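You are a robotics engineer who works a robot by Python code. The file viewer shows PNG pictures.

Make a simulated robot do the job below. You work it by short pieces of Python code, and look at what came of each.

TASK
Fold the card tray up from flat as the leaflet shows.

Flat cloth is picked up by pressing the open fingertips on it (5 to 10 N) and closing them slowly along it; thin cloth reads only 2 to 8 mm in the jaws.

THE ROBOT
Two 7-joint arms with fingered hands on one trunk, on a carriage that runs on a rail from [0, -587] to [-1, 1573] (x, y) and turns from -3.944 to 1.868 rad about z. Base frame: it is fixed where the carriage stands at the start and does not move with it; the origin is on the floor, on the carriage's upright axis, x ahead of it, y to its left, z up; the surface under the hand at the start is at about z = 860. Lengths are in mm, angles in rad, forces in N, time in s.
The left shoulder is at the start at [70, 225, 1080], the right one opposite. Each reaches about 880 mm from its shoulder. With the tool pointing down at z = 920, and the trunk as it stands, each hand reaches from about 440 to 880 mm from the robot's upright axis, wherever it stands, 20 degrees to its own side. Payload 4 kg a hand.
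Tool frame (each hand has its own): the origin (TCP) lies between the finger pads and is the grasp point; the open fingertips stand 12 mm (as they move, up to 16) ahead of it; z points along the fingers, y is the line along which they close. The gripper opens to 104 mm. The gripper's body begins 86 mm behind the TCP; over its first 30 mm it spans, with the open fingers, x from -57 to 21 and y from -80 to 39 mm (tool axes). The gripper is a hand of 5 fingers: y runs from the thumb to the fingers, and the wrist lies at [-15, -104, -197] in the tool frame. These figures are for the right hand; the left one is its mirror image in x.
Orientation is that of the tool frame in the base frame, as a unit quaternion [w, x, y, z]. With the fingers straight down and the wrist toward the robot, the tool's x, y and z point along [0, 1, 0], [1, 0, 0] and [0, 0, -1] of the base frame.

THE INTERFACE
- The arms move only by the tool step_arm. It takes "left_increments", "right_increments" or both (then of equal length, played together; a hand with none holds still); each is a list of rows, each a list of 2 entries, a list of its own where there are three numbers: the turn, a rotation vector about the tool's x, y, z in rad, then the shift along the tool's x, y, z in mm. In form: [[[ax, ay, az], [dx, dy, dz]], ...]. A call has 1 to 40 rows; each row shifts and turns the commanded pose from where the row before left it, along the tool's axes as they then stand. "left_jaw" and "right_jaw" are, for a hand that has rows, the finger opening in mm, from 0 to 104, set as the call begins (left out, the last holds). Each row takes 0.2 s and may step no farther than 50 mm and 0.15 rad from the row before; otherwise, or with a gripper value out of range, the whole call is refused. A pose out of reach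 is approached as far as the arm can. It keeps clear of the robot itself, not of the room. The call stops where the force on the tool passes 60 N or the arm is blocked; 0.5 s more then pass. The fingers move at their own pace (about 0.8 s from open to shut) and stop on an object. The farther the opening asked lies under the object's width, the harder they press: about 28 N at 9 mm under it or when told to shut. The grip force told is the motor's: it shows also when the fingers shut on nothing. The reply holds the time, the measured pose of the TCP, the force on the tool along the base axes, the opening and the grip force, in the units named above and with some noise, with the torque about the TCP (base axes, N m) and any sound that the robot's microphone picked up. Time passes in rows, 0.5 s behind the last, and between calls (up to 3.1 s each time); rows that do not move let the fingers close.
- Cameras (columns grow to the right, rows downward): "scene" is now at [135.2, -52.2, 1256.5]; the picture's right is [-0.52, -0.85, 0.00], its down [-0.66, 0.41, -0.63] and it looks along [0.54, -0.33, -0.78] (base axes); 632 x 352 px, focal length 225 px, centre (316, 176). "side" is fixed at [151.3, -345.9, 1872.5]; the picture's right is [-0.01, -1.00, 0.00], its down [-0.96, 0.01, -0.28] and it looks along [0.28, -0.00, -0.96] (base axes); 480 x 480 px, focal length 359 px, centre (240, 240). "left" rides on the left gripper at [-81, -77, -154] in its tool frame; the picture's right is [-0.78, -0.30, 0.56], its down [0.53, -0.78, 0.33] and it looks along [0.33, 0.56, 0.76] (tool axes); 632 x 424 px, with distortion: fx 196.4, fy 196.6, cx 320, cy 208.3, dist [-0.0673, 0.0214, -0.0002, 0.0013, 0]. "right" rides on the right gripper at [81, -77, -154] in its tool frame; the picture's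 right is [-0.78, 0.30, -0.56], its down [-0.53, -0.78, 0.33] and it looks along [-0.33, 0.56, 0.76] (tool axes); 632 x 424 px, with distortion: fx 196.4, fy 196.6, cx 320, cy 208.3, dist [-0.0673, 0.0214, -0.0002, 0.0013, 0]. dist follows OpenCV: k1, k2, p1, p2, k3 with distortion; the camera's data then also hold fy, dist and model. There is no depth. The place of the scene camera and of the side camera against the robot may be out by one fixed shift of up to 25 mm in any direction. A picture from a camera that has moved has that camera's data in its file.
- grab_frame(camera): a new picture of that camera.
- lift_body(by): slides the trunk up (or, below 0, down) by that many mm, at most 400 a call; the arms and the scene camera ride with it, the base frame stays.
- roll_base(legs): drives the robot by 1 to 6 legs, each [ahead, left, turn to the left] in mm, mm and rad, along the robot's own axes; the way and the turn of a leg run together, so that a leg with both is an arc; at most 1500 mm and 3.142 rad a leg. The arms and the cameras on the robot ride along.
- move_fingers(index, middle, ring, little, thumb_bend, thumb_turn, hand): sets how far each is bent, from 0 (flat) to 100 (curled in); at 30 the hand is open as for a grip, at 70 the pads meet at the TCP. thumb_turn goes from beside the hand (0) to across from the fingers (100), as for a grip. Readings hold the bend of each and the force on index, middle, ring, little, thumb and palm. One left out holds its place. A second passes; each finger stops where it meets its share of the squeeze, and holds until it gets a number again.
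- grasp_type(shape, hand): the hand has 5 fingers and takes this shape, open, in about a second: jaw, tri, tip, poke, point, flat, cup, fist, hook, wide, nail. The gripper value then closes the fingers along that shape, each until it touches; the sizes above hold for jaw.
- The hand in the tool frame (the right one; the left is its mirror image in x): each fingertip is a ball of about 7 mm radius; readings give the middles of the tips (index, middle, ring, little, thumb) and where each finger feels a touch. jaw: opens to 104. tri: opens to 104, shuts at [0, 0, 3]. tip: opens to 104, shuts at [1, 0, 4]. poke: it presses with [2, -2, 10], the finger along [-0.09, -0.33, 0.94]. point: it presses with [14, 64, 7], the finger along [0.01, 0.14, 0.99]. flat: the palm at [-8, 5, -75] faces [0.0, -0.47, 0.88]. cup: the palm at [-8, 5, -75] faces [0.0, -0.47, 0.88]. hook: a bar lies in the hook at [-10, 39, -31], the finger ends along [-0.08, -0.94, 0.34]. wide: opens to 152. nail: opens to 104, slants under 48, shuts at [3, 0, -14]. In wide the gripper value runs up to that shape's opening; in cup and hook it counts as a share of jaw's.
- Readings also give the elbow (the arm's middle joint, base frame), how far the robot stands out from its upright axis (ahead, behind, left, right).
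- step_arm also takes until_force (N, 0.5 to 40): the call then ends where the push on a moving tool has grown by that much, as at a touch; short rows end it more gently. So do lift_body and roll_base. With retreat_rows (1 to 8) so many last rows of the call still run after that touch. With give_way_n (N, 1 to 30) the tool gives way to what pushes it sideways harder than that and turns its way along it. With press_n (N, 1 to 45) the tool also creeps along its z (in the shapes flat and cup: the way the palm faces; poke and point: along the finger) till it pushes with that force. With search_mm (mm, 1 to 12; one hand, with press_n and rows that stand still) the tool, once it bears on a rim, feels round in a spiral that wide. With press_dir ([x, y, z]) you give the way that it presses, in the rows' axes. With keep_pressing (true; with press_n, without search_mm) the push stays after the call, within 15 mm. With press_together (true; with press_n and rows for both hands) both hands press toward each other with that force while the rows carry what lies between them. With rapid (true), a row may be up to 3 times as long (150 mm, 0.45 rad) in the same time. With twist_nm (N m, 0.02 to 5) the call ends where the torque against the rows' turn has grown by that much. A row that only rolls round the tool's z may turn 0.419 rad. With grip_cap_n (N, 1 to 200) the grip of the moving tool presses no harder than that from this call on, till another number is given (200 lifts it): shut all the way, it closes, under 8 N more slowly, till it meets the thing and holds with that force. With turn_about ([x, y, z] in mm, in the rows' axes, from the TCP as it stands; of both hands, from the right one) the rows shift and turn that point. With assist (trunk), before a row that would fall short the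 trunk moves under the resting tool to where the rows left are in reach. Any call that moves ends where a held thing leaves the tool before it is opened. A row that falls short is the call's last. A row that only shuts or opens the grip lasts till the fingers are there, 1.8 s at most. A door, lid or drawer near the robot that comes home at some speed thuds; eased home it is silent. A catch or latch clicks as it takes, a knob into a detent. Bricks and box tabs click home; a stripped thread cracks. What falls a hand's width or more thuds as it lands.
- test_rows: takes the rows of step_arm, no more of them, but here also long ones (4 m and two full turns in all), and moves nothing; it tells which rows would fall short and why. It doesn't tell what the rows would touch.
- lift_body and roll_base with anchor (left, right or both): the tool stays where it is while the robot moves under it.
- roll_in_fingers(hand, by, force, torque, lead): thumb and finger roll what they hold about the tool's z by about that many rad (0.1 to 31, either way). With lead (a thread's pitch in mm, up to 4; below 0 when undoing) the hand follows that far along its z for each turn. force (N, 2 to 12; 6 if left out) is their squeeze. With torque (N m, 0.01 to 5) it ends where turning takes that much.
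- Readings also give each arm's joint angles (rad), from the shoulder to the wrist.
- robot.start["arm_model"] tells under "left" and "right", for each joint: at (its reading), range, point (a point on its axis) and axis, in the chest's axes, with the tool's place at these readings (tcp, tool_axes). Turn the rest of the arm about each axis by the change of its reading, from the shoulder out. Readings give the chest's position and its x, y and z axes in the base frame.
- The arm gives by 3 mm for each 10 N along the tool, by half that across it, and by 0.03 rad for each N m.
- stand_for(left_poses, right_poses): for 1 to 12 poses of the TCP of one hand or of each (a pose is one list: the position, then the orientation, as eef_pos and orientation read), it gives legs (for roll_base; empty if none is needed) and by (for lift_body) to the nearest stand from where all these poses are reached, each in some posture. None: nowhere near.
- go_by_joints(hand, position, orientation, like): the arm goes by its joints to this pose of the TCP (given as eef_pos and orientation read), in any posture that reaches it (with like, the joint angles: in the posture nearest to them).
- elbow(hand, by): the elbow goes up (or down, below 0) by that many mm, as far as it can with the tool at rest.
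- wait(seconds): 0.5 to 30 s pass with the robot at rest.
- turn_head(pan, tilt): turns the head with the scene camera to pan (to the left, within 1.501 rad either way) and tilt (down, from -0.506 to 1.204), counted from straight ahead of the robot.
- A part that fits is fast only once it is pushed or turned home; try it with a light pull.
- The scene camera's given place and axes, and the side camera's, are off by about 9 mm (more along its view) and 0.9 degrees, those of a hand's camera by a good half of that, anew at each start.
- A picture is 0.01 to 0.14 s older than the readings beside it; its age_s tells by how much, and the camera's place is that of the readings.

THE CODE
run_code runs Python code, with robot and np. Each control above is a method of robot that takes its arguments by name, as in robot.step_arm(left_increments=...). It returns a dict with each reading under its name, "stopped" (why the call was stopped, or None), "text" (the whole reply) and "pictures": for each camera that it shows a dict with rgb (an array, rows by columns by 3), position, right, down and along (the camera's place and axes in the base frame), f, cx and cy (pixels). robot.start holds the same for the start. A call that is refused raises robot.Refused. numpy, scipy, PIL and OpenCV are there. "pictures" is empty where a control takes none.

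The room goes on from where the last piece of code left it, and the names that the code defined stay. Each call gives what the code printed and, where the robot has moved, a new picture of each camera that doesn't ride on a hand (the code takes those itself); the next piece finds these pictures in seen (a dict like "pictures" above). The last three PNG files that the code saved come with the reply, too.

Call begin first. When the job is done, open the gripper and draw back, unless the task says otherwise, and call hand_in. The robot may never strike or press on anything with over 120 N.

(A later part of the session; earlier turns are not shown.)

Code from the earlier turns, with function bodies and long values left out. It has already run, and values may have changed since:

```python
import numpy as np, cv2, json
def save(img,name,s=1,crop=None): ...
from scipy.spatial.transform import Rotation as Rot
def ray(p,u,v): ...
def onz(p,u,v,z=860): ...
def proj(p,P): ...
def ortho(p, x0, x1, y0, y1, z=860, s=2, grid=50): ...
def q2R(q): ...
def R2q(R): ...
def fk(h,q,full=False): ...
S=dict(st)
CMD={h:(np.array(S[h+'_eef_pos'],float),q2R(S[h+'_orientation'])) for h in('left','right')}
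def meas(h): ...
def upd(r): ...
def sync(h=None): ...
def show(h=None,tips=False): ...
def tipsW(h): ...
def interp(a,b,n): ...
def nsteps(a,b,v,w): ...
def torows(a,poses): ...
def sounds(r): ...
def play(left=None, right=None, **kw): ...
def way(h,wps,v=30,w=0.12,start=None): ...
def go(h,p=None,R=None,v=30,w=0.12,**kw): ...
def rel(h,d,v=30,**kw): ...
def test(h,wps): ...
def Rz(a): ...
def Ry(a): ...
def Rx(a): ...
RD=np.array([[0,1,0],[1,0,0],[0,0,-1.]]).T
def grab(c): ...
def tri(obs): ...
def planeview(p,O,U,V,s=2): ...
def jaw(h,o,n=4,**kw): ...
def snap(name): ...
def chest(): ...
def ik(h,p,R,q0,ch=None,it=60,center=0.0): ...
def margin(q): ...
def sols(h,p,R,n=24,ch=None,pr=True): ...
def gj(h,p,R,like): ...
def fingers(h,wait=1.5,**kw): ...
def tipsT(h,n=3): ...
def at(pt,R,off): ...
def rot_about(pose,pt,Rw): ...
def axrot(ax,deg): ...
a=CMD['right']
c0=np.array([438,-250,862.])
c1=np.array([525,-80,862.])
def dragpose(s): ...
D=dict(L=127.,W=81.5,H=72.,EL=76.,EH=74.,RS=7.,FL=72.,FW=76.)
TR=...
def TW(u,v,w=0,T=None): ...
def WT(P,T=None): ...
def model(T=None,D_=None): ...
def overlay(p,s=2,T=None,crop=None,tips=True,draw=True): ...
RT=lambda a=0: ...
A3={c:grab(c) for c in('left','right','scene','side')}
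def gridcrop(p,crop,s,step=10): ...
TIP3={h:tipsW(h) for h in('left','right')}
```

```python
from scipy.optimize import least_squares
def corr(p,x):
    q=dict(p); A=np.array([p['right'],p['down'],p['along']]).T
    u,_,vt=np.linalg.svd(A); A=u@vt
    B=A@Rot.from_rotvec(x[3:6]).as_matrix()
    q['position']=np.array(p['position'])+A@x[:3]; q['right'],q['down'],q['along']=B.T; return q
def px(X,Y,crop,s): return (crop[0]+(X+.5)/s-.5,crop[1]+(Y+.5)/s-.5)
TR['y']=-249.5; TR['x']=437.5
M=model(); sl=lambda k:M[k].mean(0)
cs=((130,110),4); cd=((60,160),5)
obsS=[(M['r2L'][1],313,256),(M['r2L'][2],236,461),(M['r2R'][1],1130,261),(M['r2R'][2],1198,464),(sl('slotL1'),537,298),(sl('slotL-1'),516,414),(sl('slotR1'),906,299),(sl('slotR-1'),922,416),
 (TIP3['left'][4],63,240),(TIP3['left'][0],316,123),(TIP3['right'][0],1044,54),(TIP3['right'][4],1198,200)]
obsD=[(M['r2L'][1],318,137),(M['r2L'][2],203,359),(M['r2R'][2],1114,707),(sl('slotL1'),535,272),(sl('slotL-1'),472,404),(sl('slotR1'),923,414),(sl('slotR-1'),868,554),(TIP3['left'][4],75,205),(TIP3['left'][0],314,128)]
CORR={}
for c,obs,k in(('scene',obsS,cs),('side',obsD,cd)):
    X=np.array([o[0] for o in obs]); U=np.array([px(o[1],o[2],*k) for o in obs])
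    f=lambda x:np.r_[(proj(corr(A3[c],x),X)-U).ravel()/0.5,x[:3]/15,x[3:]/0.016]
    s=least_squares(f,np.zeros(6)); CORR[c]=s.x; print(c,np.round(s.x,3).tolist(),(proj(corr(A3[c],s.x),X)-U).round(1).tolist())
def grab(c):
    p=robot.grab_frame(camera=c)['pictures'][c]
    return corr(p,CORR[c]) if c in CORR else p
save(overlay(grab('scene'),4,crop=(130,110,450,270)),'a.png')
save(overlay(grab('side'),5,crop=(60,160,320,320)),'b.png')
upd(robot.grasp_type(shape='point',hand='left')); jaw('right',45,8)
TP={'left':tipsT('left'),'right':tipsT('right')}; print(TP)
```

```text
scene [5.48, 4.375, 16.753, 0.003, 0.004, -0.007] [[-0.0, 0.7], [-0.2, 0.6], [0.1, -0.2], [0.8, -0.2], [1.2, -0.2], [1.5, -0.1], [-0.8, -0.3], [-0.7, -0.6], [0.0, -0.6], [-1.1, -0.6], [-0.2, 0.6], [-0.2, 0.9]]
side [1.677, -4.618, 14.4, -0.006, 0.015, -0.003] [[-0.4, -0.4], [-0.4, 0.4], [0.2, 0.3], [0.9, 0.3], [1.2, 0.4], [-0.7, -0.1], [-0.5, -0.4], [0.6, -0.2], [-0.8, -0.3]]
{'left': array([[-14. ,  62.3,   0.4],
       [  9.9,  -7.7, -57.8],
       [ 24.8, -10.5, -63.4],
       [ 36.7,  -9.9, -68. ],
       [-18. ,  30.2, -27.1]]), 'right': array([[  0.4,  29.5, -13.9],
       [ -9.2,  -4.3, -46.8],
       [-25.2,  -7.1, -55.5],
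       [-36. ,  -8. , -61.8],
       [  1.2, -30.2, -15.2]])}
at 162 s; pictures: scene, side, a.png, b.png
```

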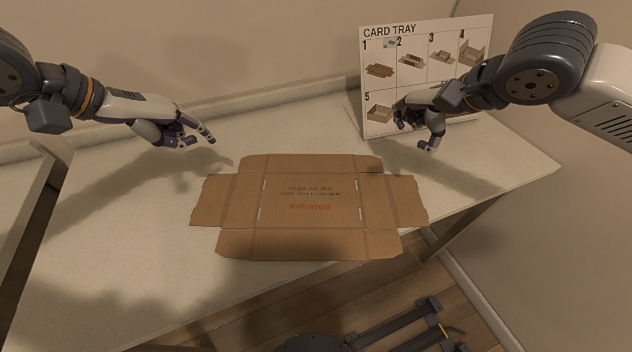

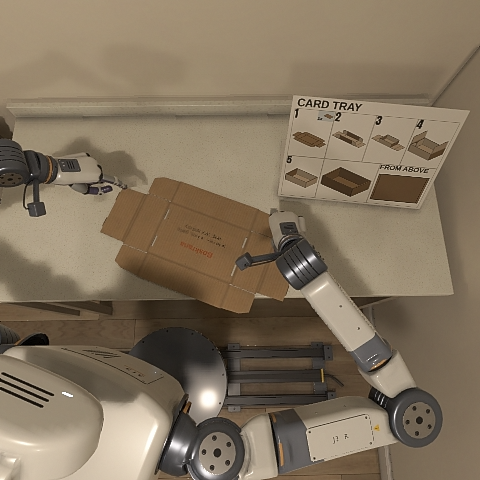

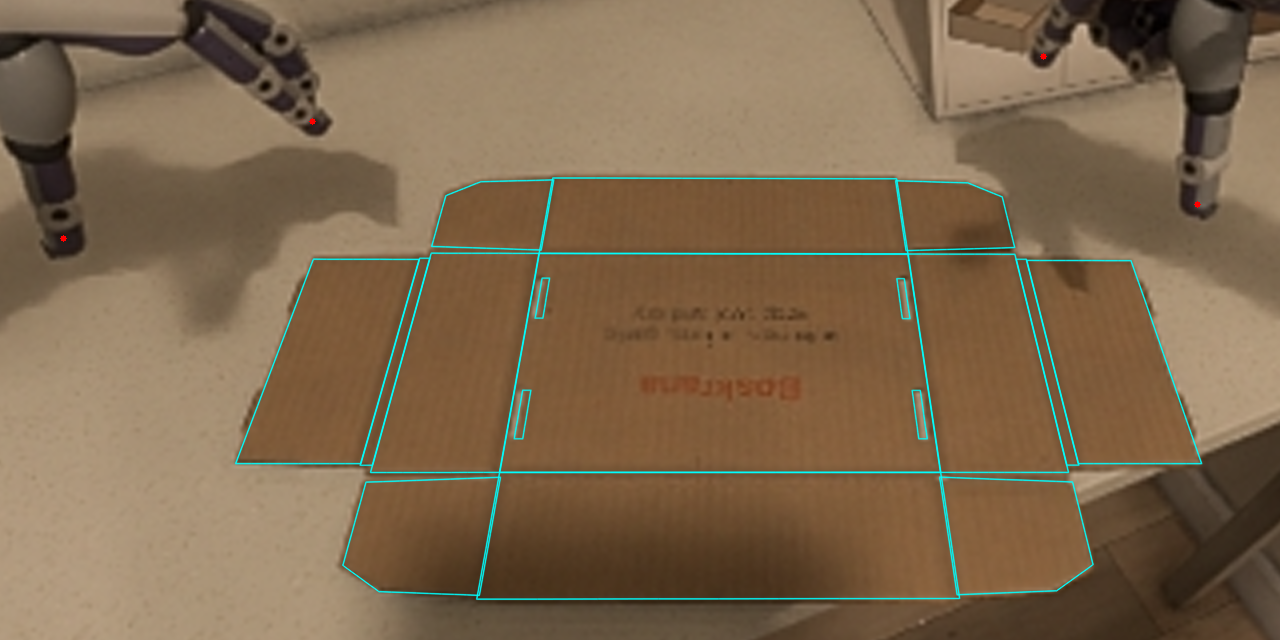

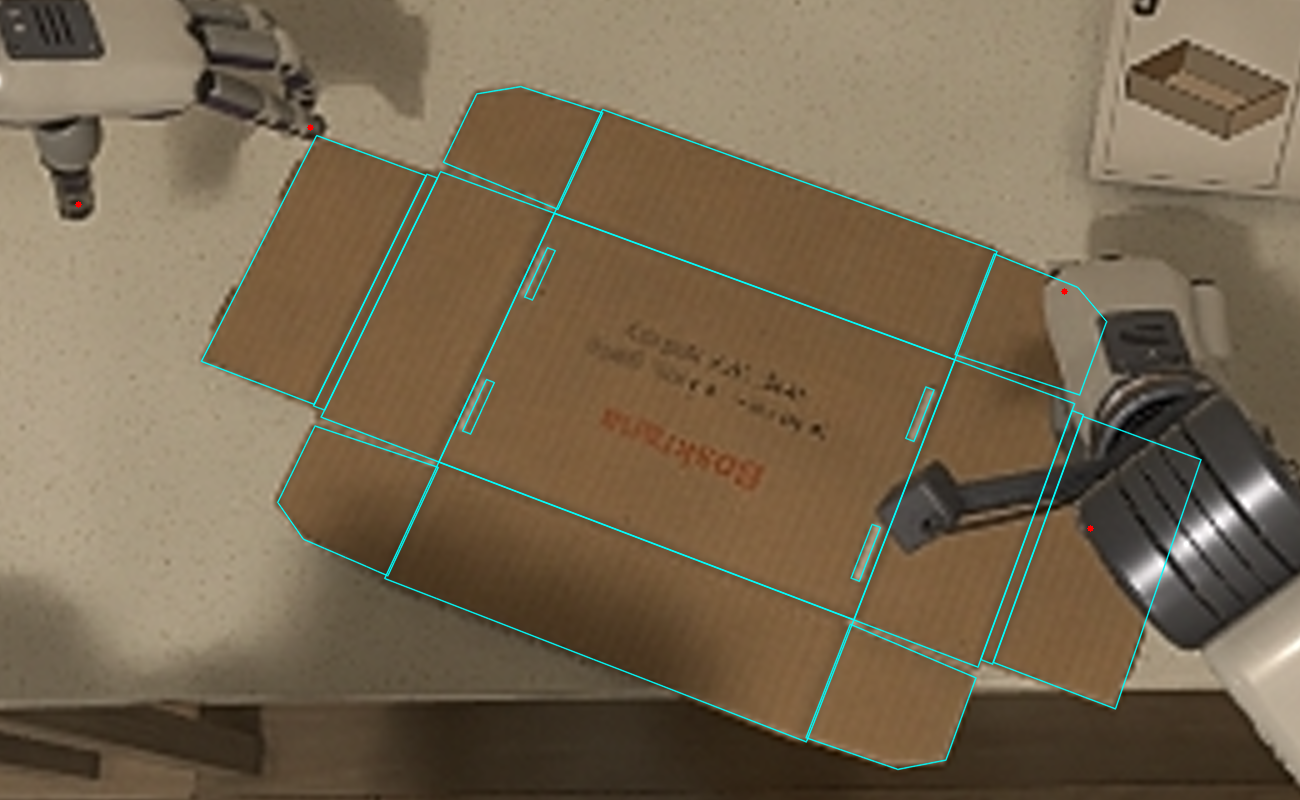

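```python
def tipT(h,i=0): return WT(tipsW(h)[i])
def st1(h):
    p,R=meas(h); F=np.array(S[h+'_contact_force']); Ft=(F@Rz(TR['yaw']))[[1,0,2]]
    print(h[0].upper(),'idx',tipT(h,0),'thb',tipT(h,4),'F(uvw)',Ft,'ff',S[h+'_finger forces'],'touch',S.get(h+'_touch'),'err',p-CMD[h][0])
def upd(r):
    for h in('left','right'):
        if h+'_eef_pos' in r: S[h+'_touch']=None
    for k,v in r.items():
        if k not in('pictures',): S[k]=v
    return r
def sounds(r):
    return [l for l in r['text'].split('\n') if any(w in l.lower() for w in('sound','click','thud','short','heard','micro','crack','snap'))]
def touch(h,d,f=2.5,v=3):
    return go(h,CMD[h][0]+np.array(d,float),None,v=v,until_force=f)
RL=RT(-70); offL=TP['left'][0]
RR=RT(0)@Rot.from_euler('x',3,degrees=True).as_matrix(); offR=TP['right'][0]
print((RR@TP['right'].T).T)
test('left',[at(TW(60,-35,80),RL,offL),at(TW(60,-35,5),RL,offL)])
test('right',[at(TW(-40,172,60),RR,offR),at(TW(-40,172,5),RR,offR),at(TW(-40,110,70),RR,offR),at(TW(-40,45,60),RR,offR)])
go('right',*at(TW(-40,175,50),RR,offR)); 
go('left',*at(TW(60,-35,80),RL,offL)); go('left',*at(TW(60,-35,22),RL,offL))
touch('left',[0,0,-25],3); st1('left')
play(left=[CMD['left']]*6,press_n=8,keep_pressing=True); st1('left')
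go('right',*at(TW(-40,175,20),RR,offR)); touch('right',[0,0,-22],2,v=2); st1('right'); st1('left')
def look(cams=('scene','left','right'),draw=True):
    global LK
    LK={c:grab(c) for c in cams}
    for c,n in zip(cams,'abc'):
        if c=='scene':
            uv=proj(LK[c],TW(0,0,30))[0].astype(int); x0=max(0,uv[0]-160); y0=max(0,uv[1]-110)
            save(overlay(LK[c],4,crop=(x0,y0,x0+320,y0+200),draw=draw),n+'.png')
        elif c=='side':
            uv=proj(LK[c],TW(0,0,30))[0].astype(int); x0=max(0,uv[0]-120); y0=max(0,uv[1]-90)
            save(overlay(LK[c],5,crop=(x0,y0,x0+240,y0+180),draw=draw),n+'.png')
        else: save(overlay(LK[c],2,draw=draw),n+'.png')
look(draw=False)
```

```text
[[ 28.2 -10.7  12.3]
 [ -5.1  -7.9  47. ]
 [-13.1 -21.9  55.8]
 [-17.6 -31.8  62.1]
 [-26.9  11.9  16.8]]
every row is in reach
left fingertips at the last pose, as now bent (base frame): [[427.0, -180.0, 867.0], [453.0, -112.0, 925.0], [468.0, -109.0, 930.0], [480.0, -110.0, 934.0], [424.0, -149.0, 894.0]]
every row is in reach
right fingertips at the last pose, as now bent (base frame): [[465.0, -304.0, 921.0], [432.0, -301.0, 956.0], [423.0, -315.0, 965.0], [419.0, -325.0, 971.0], [410.0, -282.0, 925.0]]
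STOPPED stopped in row 8 (left hand): the force on the tool changed by as much as was asked; the commanded pose now lies on the row's line, as far along as the tool got
L idx [ 58.3 -35.5   6.7] thb [ 88.1 -50.5  34. ] F(uvw) [-0.2  0.7  2.3] ff [1.4, 0.1, 0.1, 0.0, 0.1, 0.1] touch [[-13.6, 62.9, 6.2], None, None, None, None] err [0. 0. 0.]
L idx [ 58.2 -35.2   7.6] thb [ 87.5 -50.3  33.1] F(uvw) [ 1.  -1.4  5.8] ff [6.5, 0.0, 0.0, 0.1, 0.0, 0.0] touch [[-16.2, 65.6, 5.2], None, None, None, None] err [0. 0. 0.]
STOPPED stopped in row 9 (right hand): the force on the tool changed by as much as was asked; the commanded pose now lies on the row's line, as far along as the tool got
R idx [-39.7 174.1   7.7] thb [-39.1 114.5  12. ] F(uvw) [-0.1 -0.8  0.3] ff [0.0, 0.0, 0.1, 0.0, 0.0, 0.1] touch None err [0. 0. 0.]
L idx [ 57.8 -35.5   7.2] thb [ 87.2 -50.2  33.5] F(uvw) [ 1.8 -0.4  7.7] ff [7.9, 0.0, 0.0, 0.1, 0.0, 0.0] touch [[-15.3, 64.7, 5.0], None, None, None, None] err [ 0.  -0.4  0.3]
at 173 s; pictures: scene, side, a.png, b.png, c.png
```

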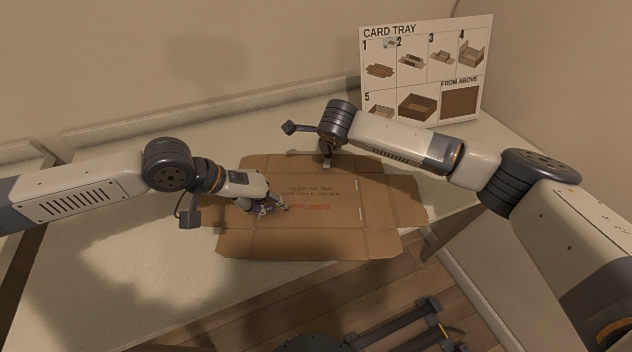

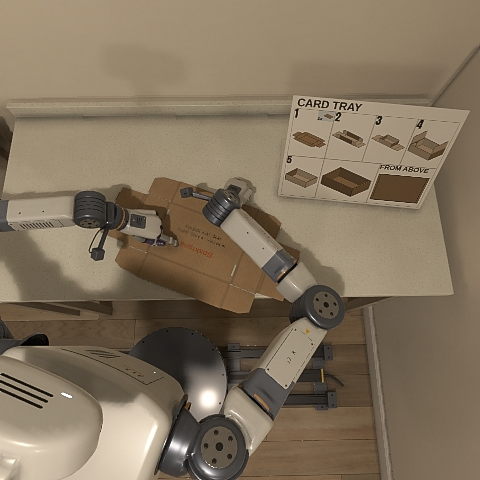

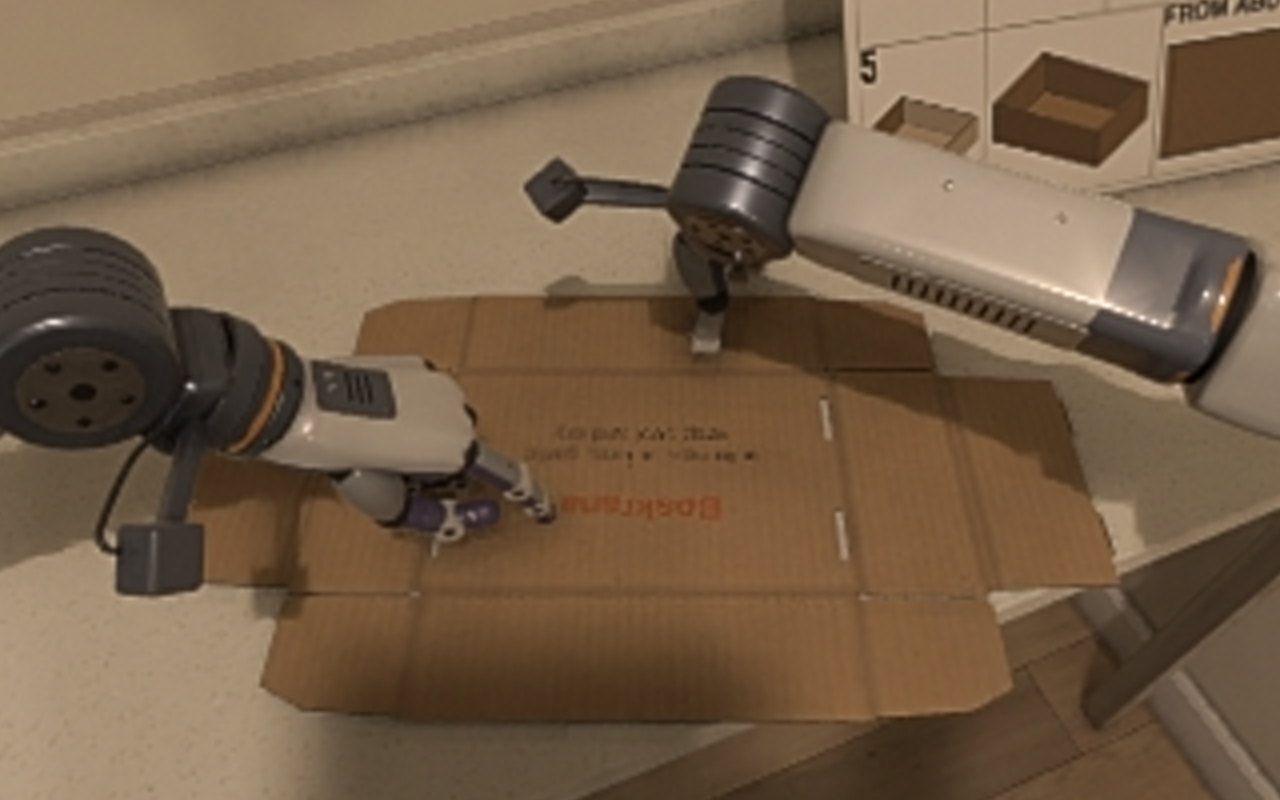

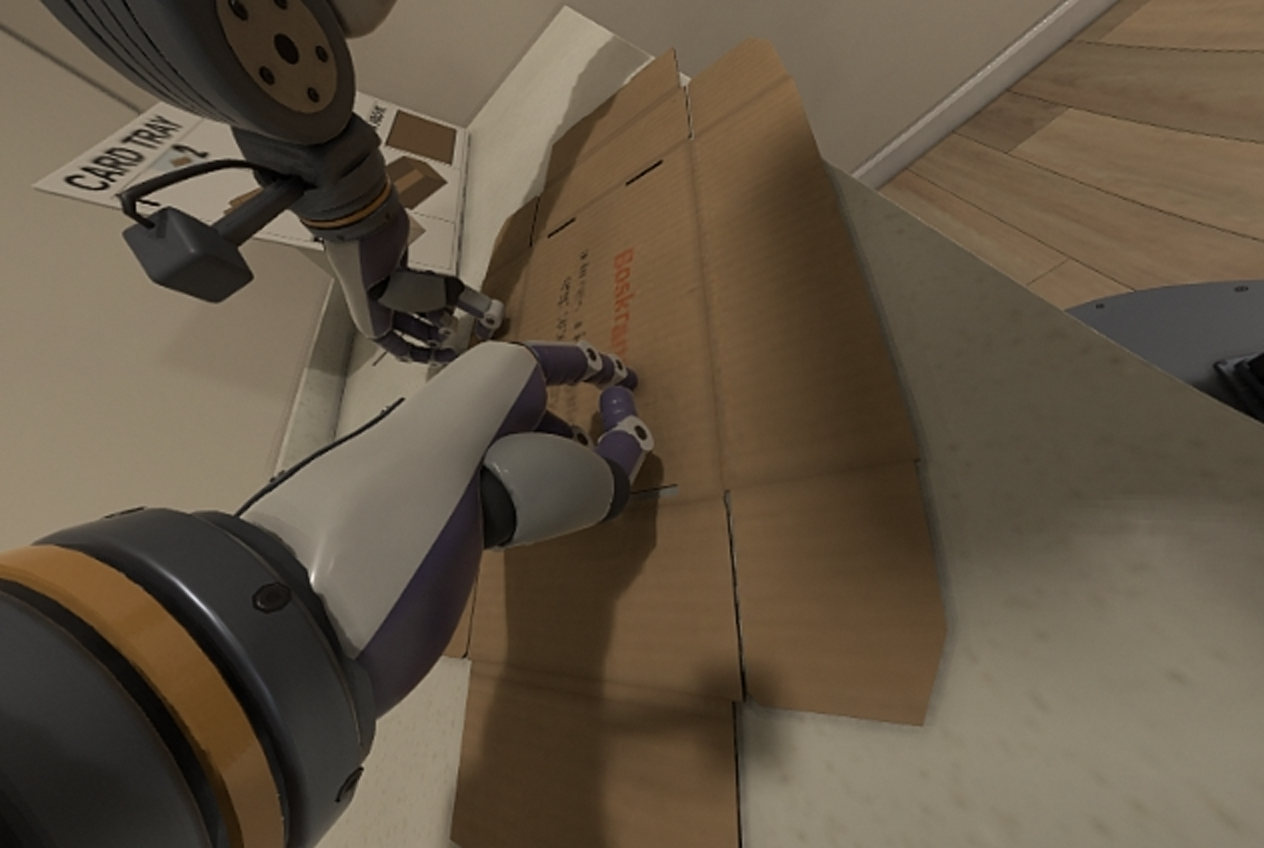

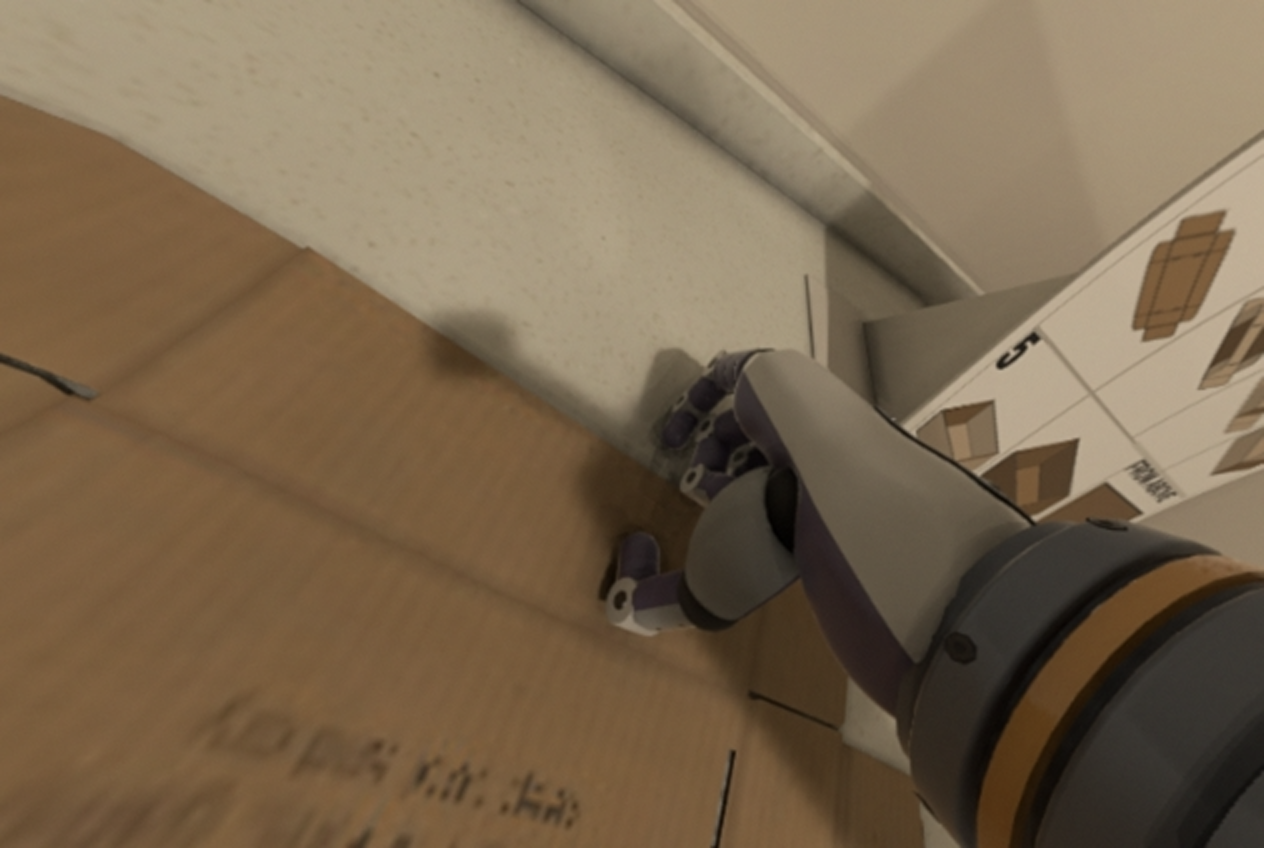

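```python
CMD['right']=(CMD['right'][0],RR)
play(right=[CMD['right']]*6,press_n=2.5); st1('right')
def dT(u,v,w): return Rz(TR['yaw'])@np.array([v,u,w],float)
for i in range(4):
    CMD['right']=(CMD['right'][0],RR)
    play(right=way('right',[(CMD['right'][0]+dT(0,-5,0),None)],v=2),press_n=2.5); st1('right')
look(draw=False)
```

```text
R idx [-39.2 172.2   5.5] thb [-38.7 112.6   9.8] F(uvw) [1.3 1.  3.3] ff [0.1, 0.1, 0.0, 0.0, 2.5, 0.0] touch [None, None, None, None, [-2.9, -24.9, -6.5]] err [0. 0. 0.]
R idx [-41.  168.    6.3] thb [-40.4 108.4  10.6] F(uvw) [-0.2  1.3  2.7] ff [0.0, 0.0, 0.1, 0.0, 2.1, 0.0] touch [None, None, None, None, [-1.7, -25.4, -7.0]] err [0. 0. 0.]
R idx [-40.7 163.8   6.4] thb [-40.2 104.3  10.7] F(uvw) [0.9 1.7 2.5] ff [0.0, 0.1, 0.0, 0.1, 3.0, 0.0] touch [None, None, None, None, [-1.9, -24.7, -6.0]] err [0. 0. 0.]
R idx [-40.5 158.    6.2] thb [-40.3  97.8  10.2] F(uvw) [0.1 1.1 3. ] ff [0.1, 0.1, 0.0, 0.0, 3.3, 0.1] touch [None, None, None, None, [-1.5, -26.7, -6.2]] err [0. 0. 0.]
R idx [-38.5 156.    7. ] thb [-39.7  93.3  11. ] F(uvw) [0.7 3.9 3.5] ff [4.3, 0.1, 0.0, 0.0, 0.9, 0.0] touch [[0.6, 28.2, -9.2], None, None, None, [-1.2, -26.5, -5.6]] err [0. 0. 0.]
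at 179 s; pictures: scene, side, a.png, b.png, c.png
```

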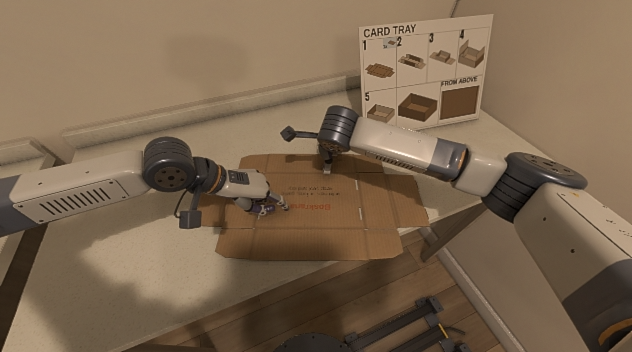

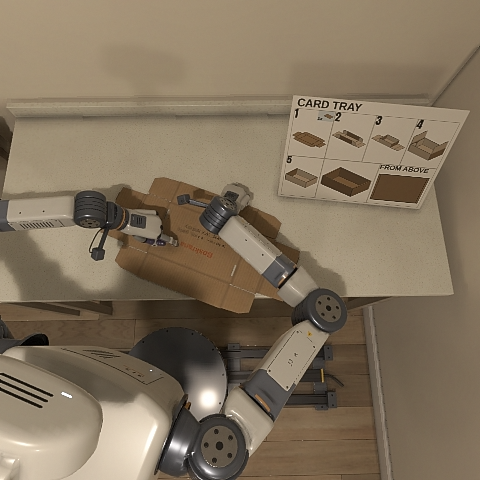

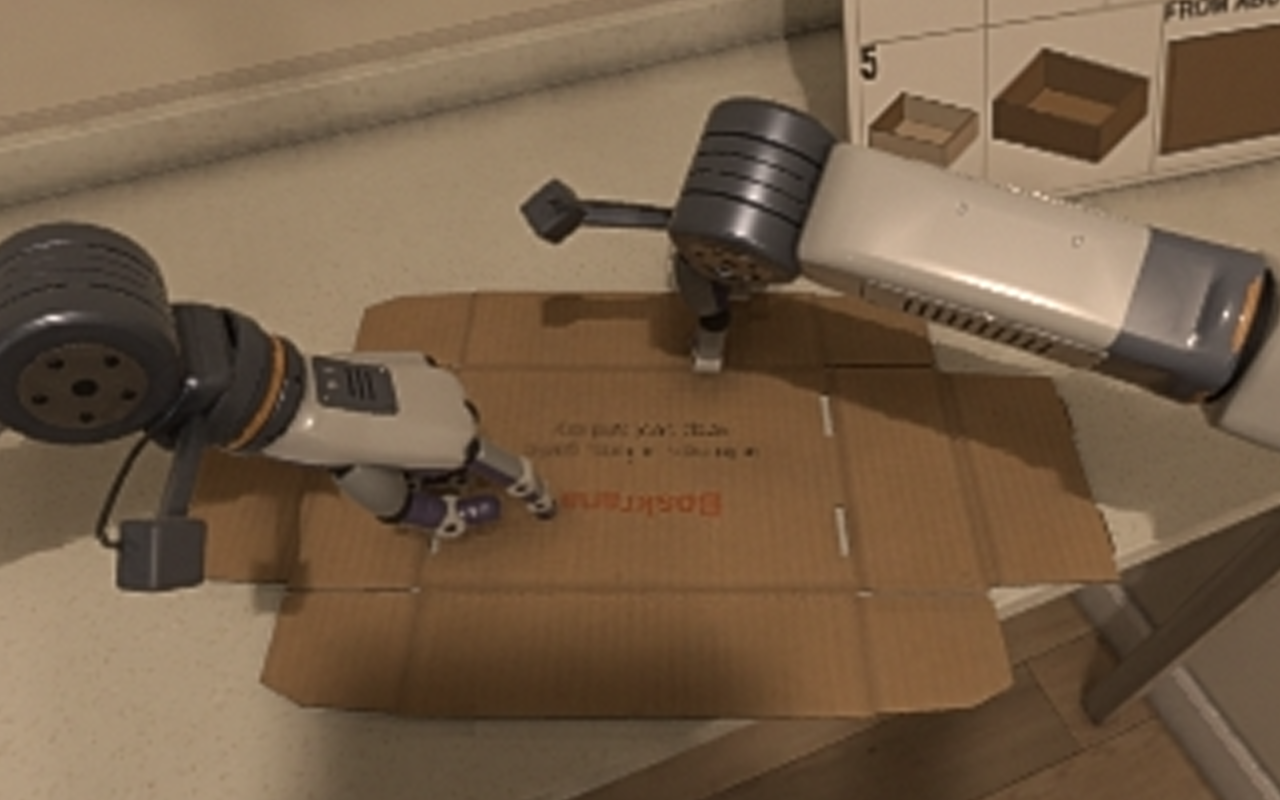

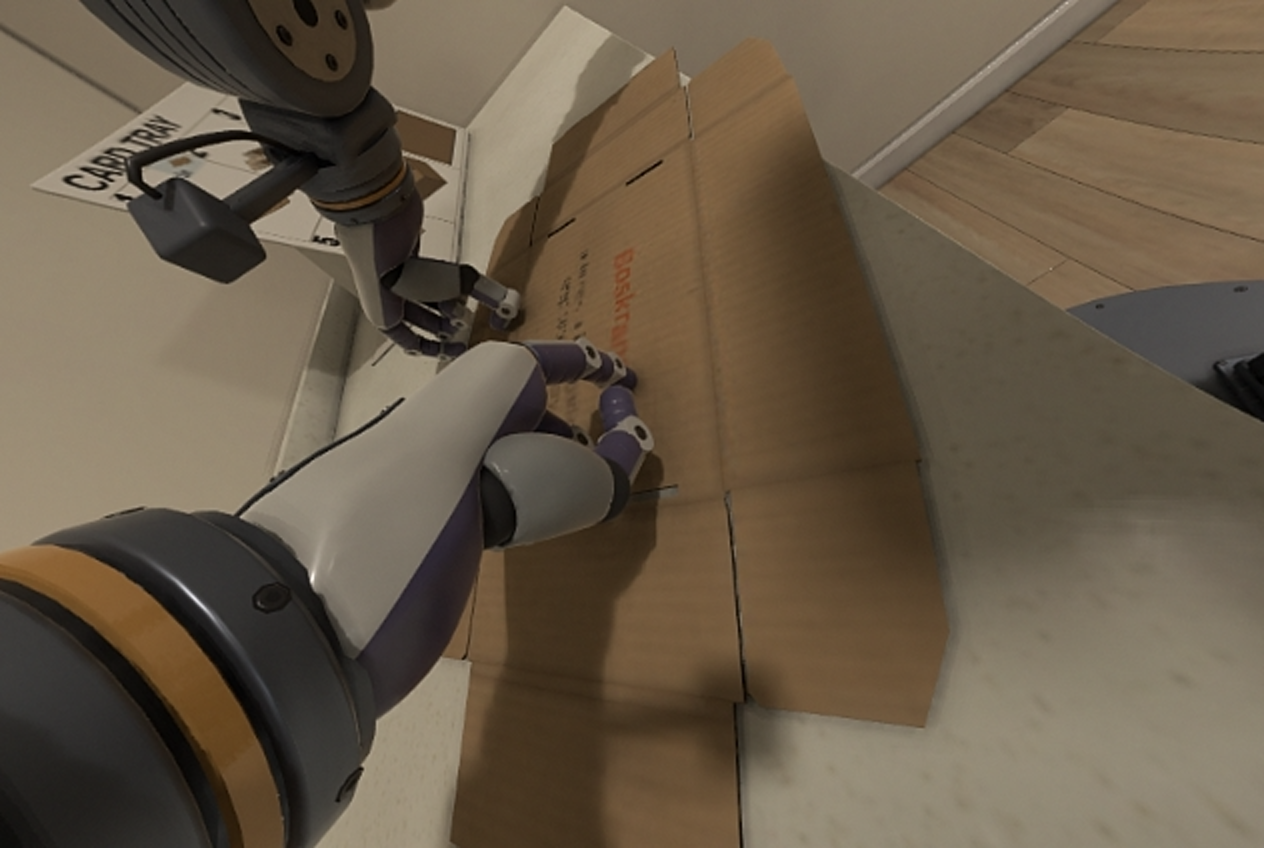

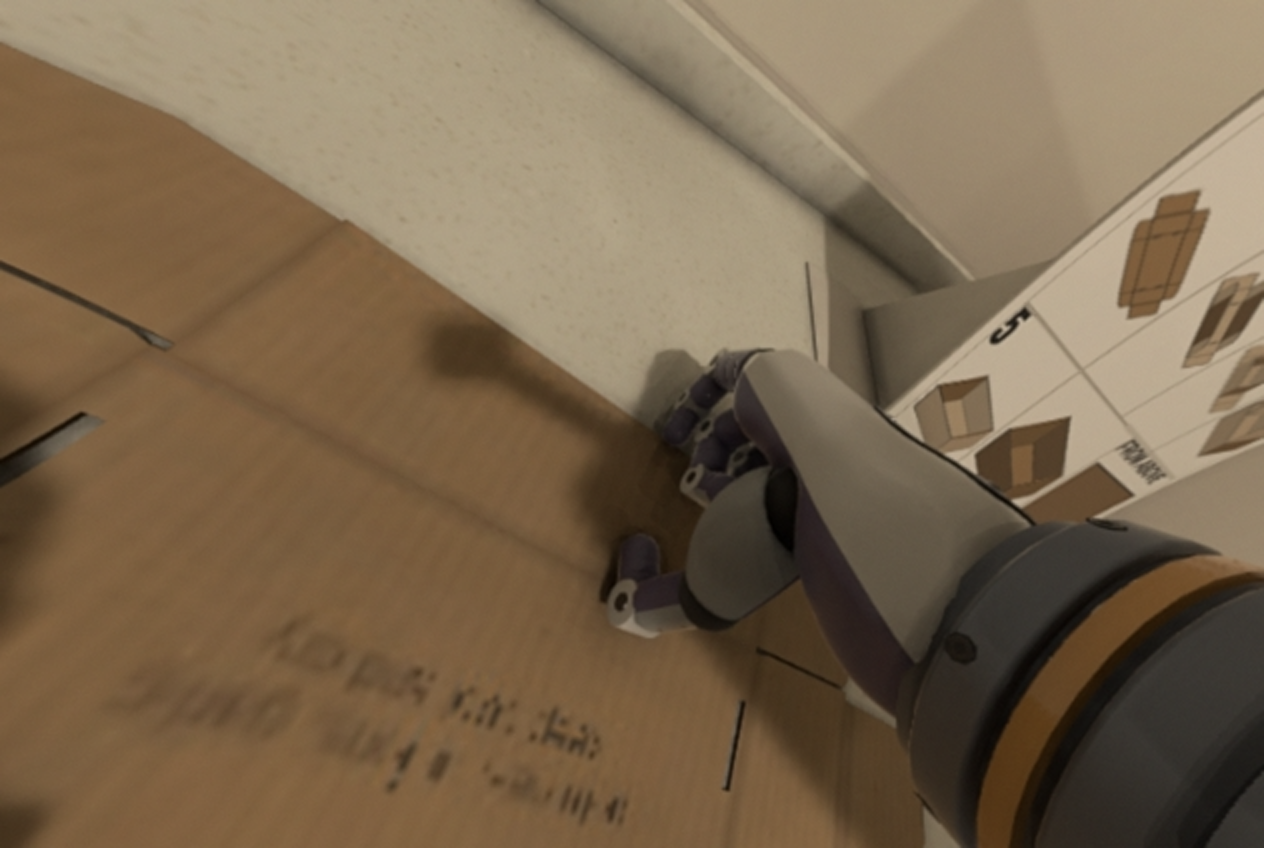

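```python
rel('right',dT(0,10,5),v=4); 
RR=RT(0)@Rot.from_euler('x',8,degrees=True).as_matrix()
go('right',*at(TW(-40,170,12),RR,offR),v=5); st1('right')
touch('right',[0,0,-14],2,v=2); CMD['right']=(CMD['right'][0],RR)
play(right=[CMD['right']]*6,press_n=2.5); st1('right')
for i in range(5):
    CMD['right']=(CMD['right'][0],RR)
    play(right=way('right',[(CMD['right'][0]+dT(0,-4,0),None)],v=2),press_n=2.5); st1('right')
    if abs((np.array(S['right_contact_force'])@Rz(TR['yaw']))[0])>5: break
look(draw=False)
```

```text
STOPPED stopped in row 2 (right hand): the held thing left the tool; the commanded pose is now the measured one
R idx [-39.6 170.1  11.2] thb [-40.  111.2  20.2] F(uvw) [-0.4 -0.1  0. ] ff [0.0, 0.0, 0.1, 0.1, 0.1, 0.0] touch None err [ 0.6 -0.7 -0.9]
STOPPED stopped in row 5 (right hand): the force on the tool changed by as much as was asked; the commanded pose now lies on the row's line, as far along as the tool got
R idx [-39.4 170.    5.8] thb [-39.6 110.2  14.5] F(uvw) [-0.9  0.2  2.7] ff [3.1, 0.0, 0.0, 0.1, 0.0, 0.0] touch [[5.8, 26.8, -6.5], None, None, None, None] err [0. 0. 0.]
R idx [-39.2 167.2   6.8] thb [-39.5 107.3  15.5] F(uvw) [-0.3  1.2  4.1] ff [3.6, 0.0, 0.0, 0.1, 0.0, 0.0] touch [[5.0, 27.4, -5.8], None, None, None, None] err [0. 0. 0.]
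R idx [-37.7 163.    6.6] thb [-38.5 103.4  15.3] F(uvw) [-0.6  0.6  1.3] ff [1.5, 0.0, 0.0, 0.0, 0.0, 0.1] touch [[5.4, 26.0, -5.6], None, None, None, None] err [0. 0. 0.]
R idx [-40.6 159.5   6.6] thb [-40.   99.6  15.4] F(uvw) [0.2 0.9 1.2] ff [1.9, 0.1, 0.1, 0.0, 0.0, 0.0] touch [[4.9, 27.4, -5.8], None, None, None, None] err [0. 0. 0.]
R idx [-40.3 157.2   7. ] thb [-39.7  97.4  15.8] F(uvw) [0.7 2.8 2.3] ff [3.8, 0.0, 0.1, 0.1, 0.1, 0.0] touch [[3.0, 27.2, -6.6], None, None, None, None] err [0. 0. 0.]
R idx [-41.9 154.6   5.1] thb [-41.5  92.8  14.8] F(uvw) [-1.2  5.3  1.8] ff [6.2, 0.1, 0.0, 0.1, 0.0, 0.0] touch [[0.0, 28.4, -8.1], None, None, None, None] err [0. 0. 0.]
at 190 s; pictures: scene, side, a.png, b.png, c.png
```

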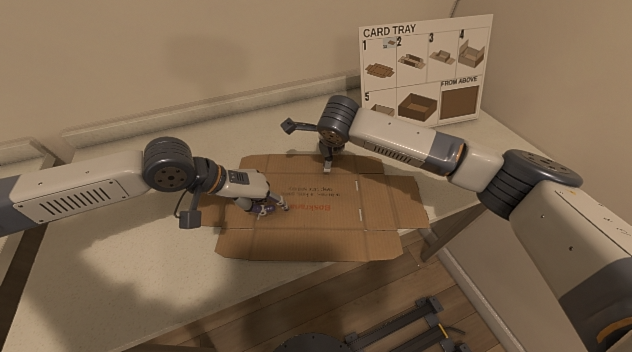

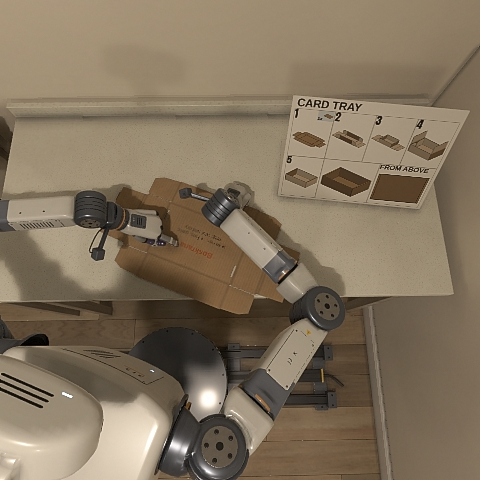

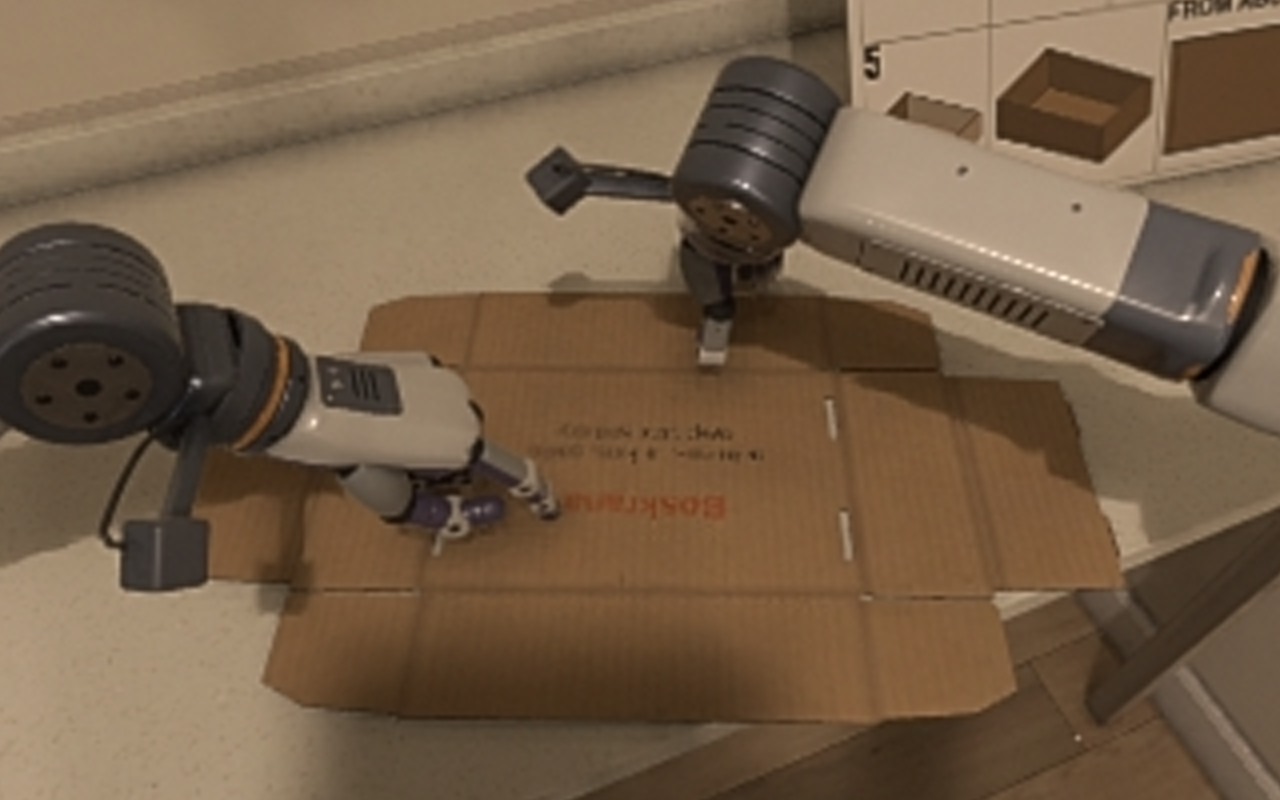

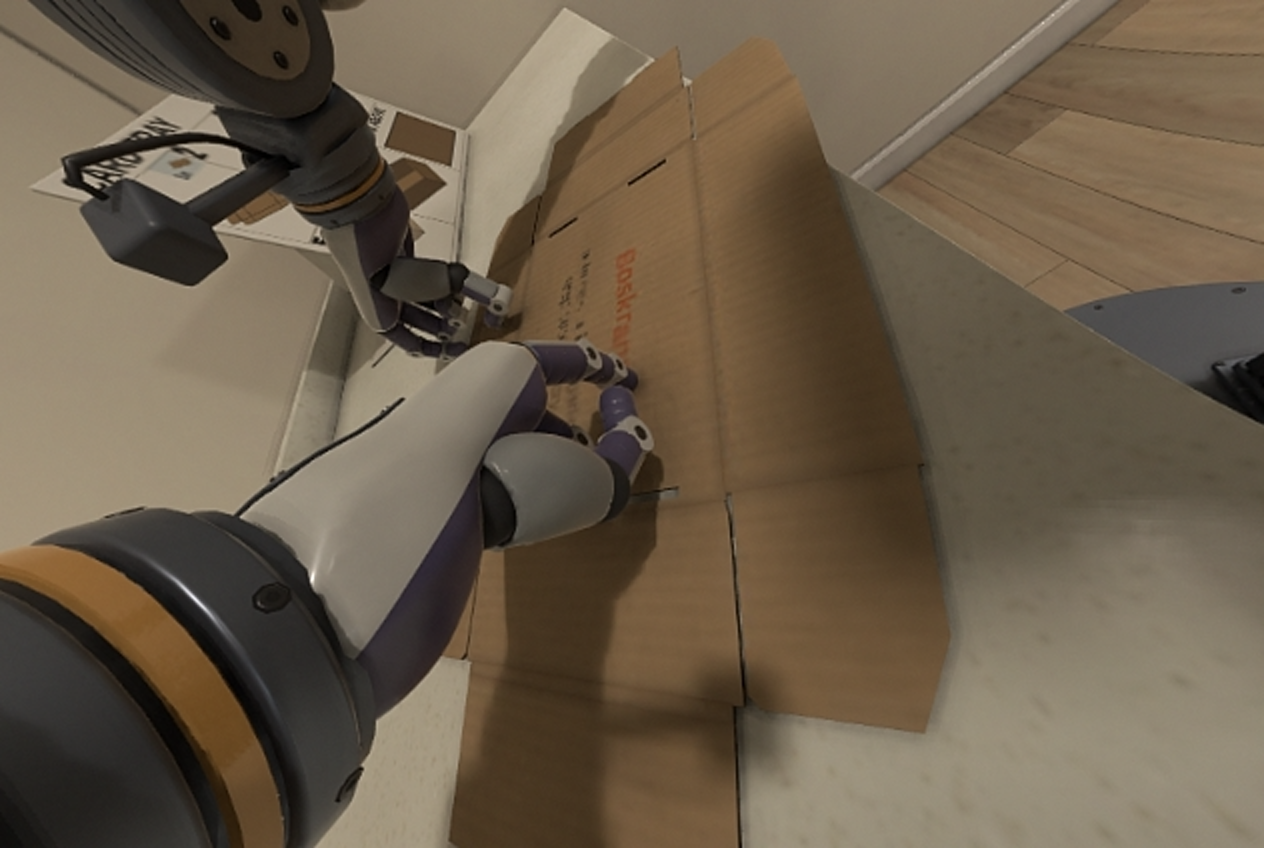

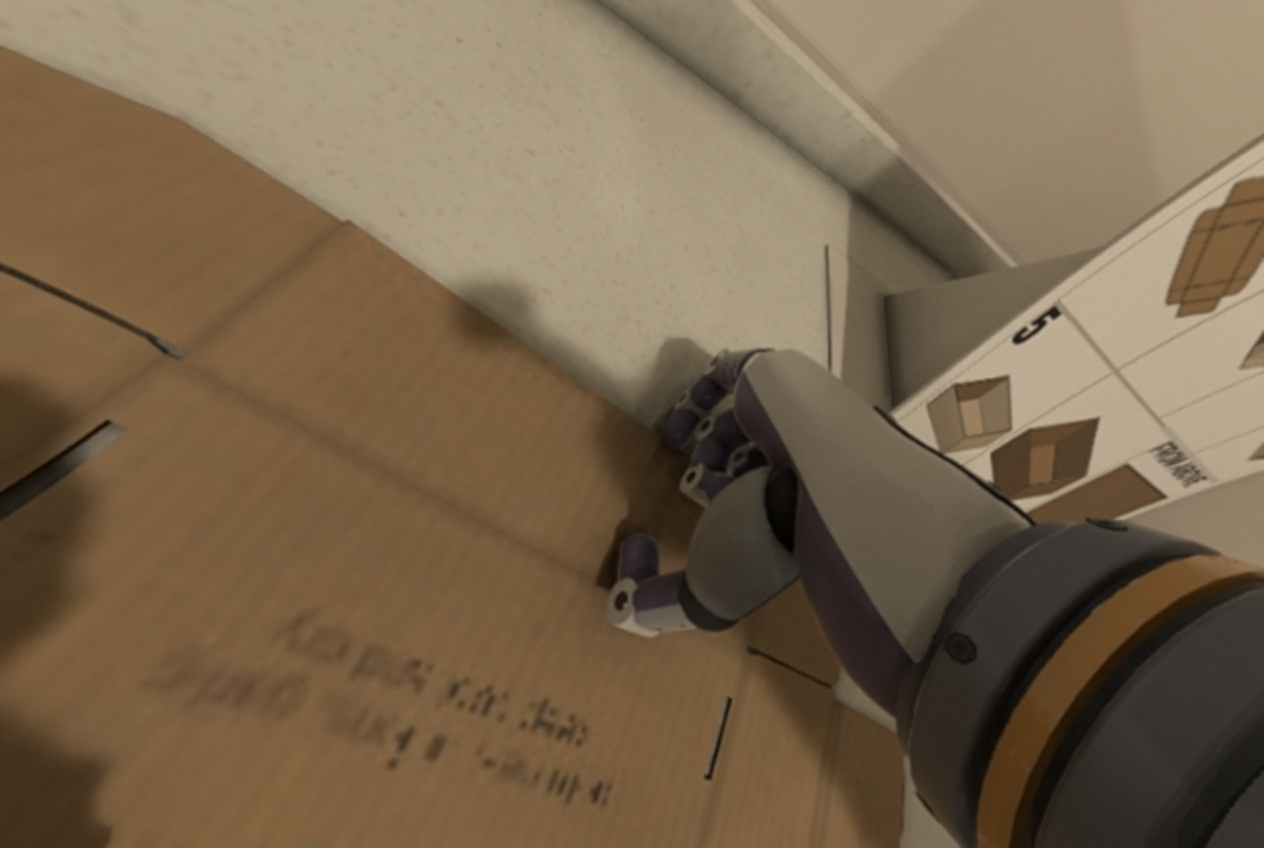

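```python
sync('left'); play(left=[CMD['left']]*6,press_n=15,keep_pressing=True); st1('left')
def pdir(h,d): return (CMD[h][1].T@np.array(d,float)/np.linalg.norm(d)).tolist()
for i in range(3):
    CMD['right']=(CMD['right'][0],RR)
    play(right=way('right',[(CMD['right'][0]+dT(0,0,4),None)],v=1.5),press_n=4,press_dir=pdir('right',dT(0,-1,0))); st1('right')
    if S['right_finger forces'][0]<0.5: break
look(draw=False)
```

```text
L idx [ 57.5 -35.7   8.5] thb [ 88.  -50.3  33.2] F(uvw) [ 4.2 -2.8 14.4] ff [14.2, 0.0, 0.1, 0.0, 0.0, 0.1] touch [[-16.1, 66.8, 5.7], None, None, None, None] err [0. 0. 0.]
R idx [-42.3 154.    8.3] thb [-42.2  95.1  17.7] F(uvw) [-2.1  6.9 -0.7] ff [6.0, 0.0, 0.0, 0.0, 0.0, 0.0] touch [[-2.2, 24.2, -8.2], None, None, None, None] err [0. 0. 0.]
R idx [-40.  153.   12.1] thb [-40.   94.1  21.5] F(uvw) [-1.   4.8 -0.3] ff [4.2, 0.0, 0.0, 0.0, 0.0, 0.0] touch [[-1.1, 24.3, -7.7], None, None, None, None] err [0. 0. 0.]
R idx [-40.1 151.4  18.2] thb [-40.5  92.1  27.6] F(uvw) [0.3 0.2 0.5] ff [0.0, 0.0, 0.0, 0.1, 0.0, 0.0] touch None err [0. 0. 0.]
at 195 s; pictures: scene, side, a.png, b.png, c.png
```

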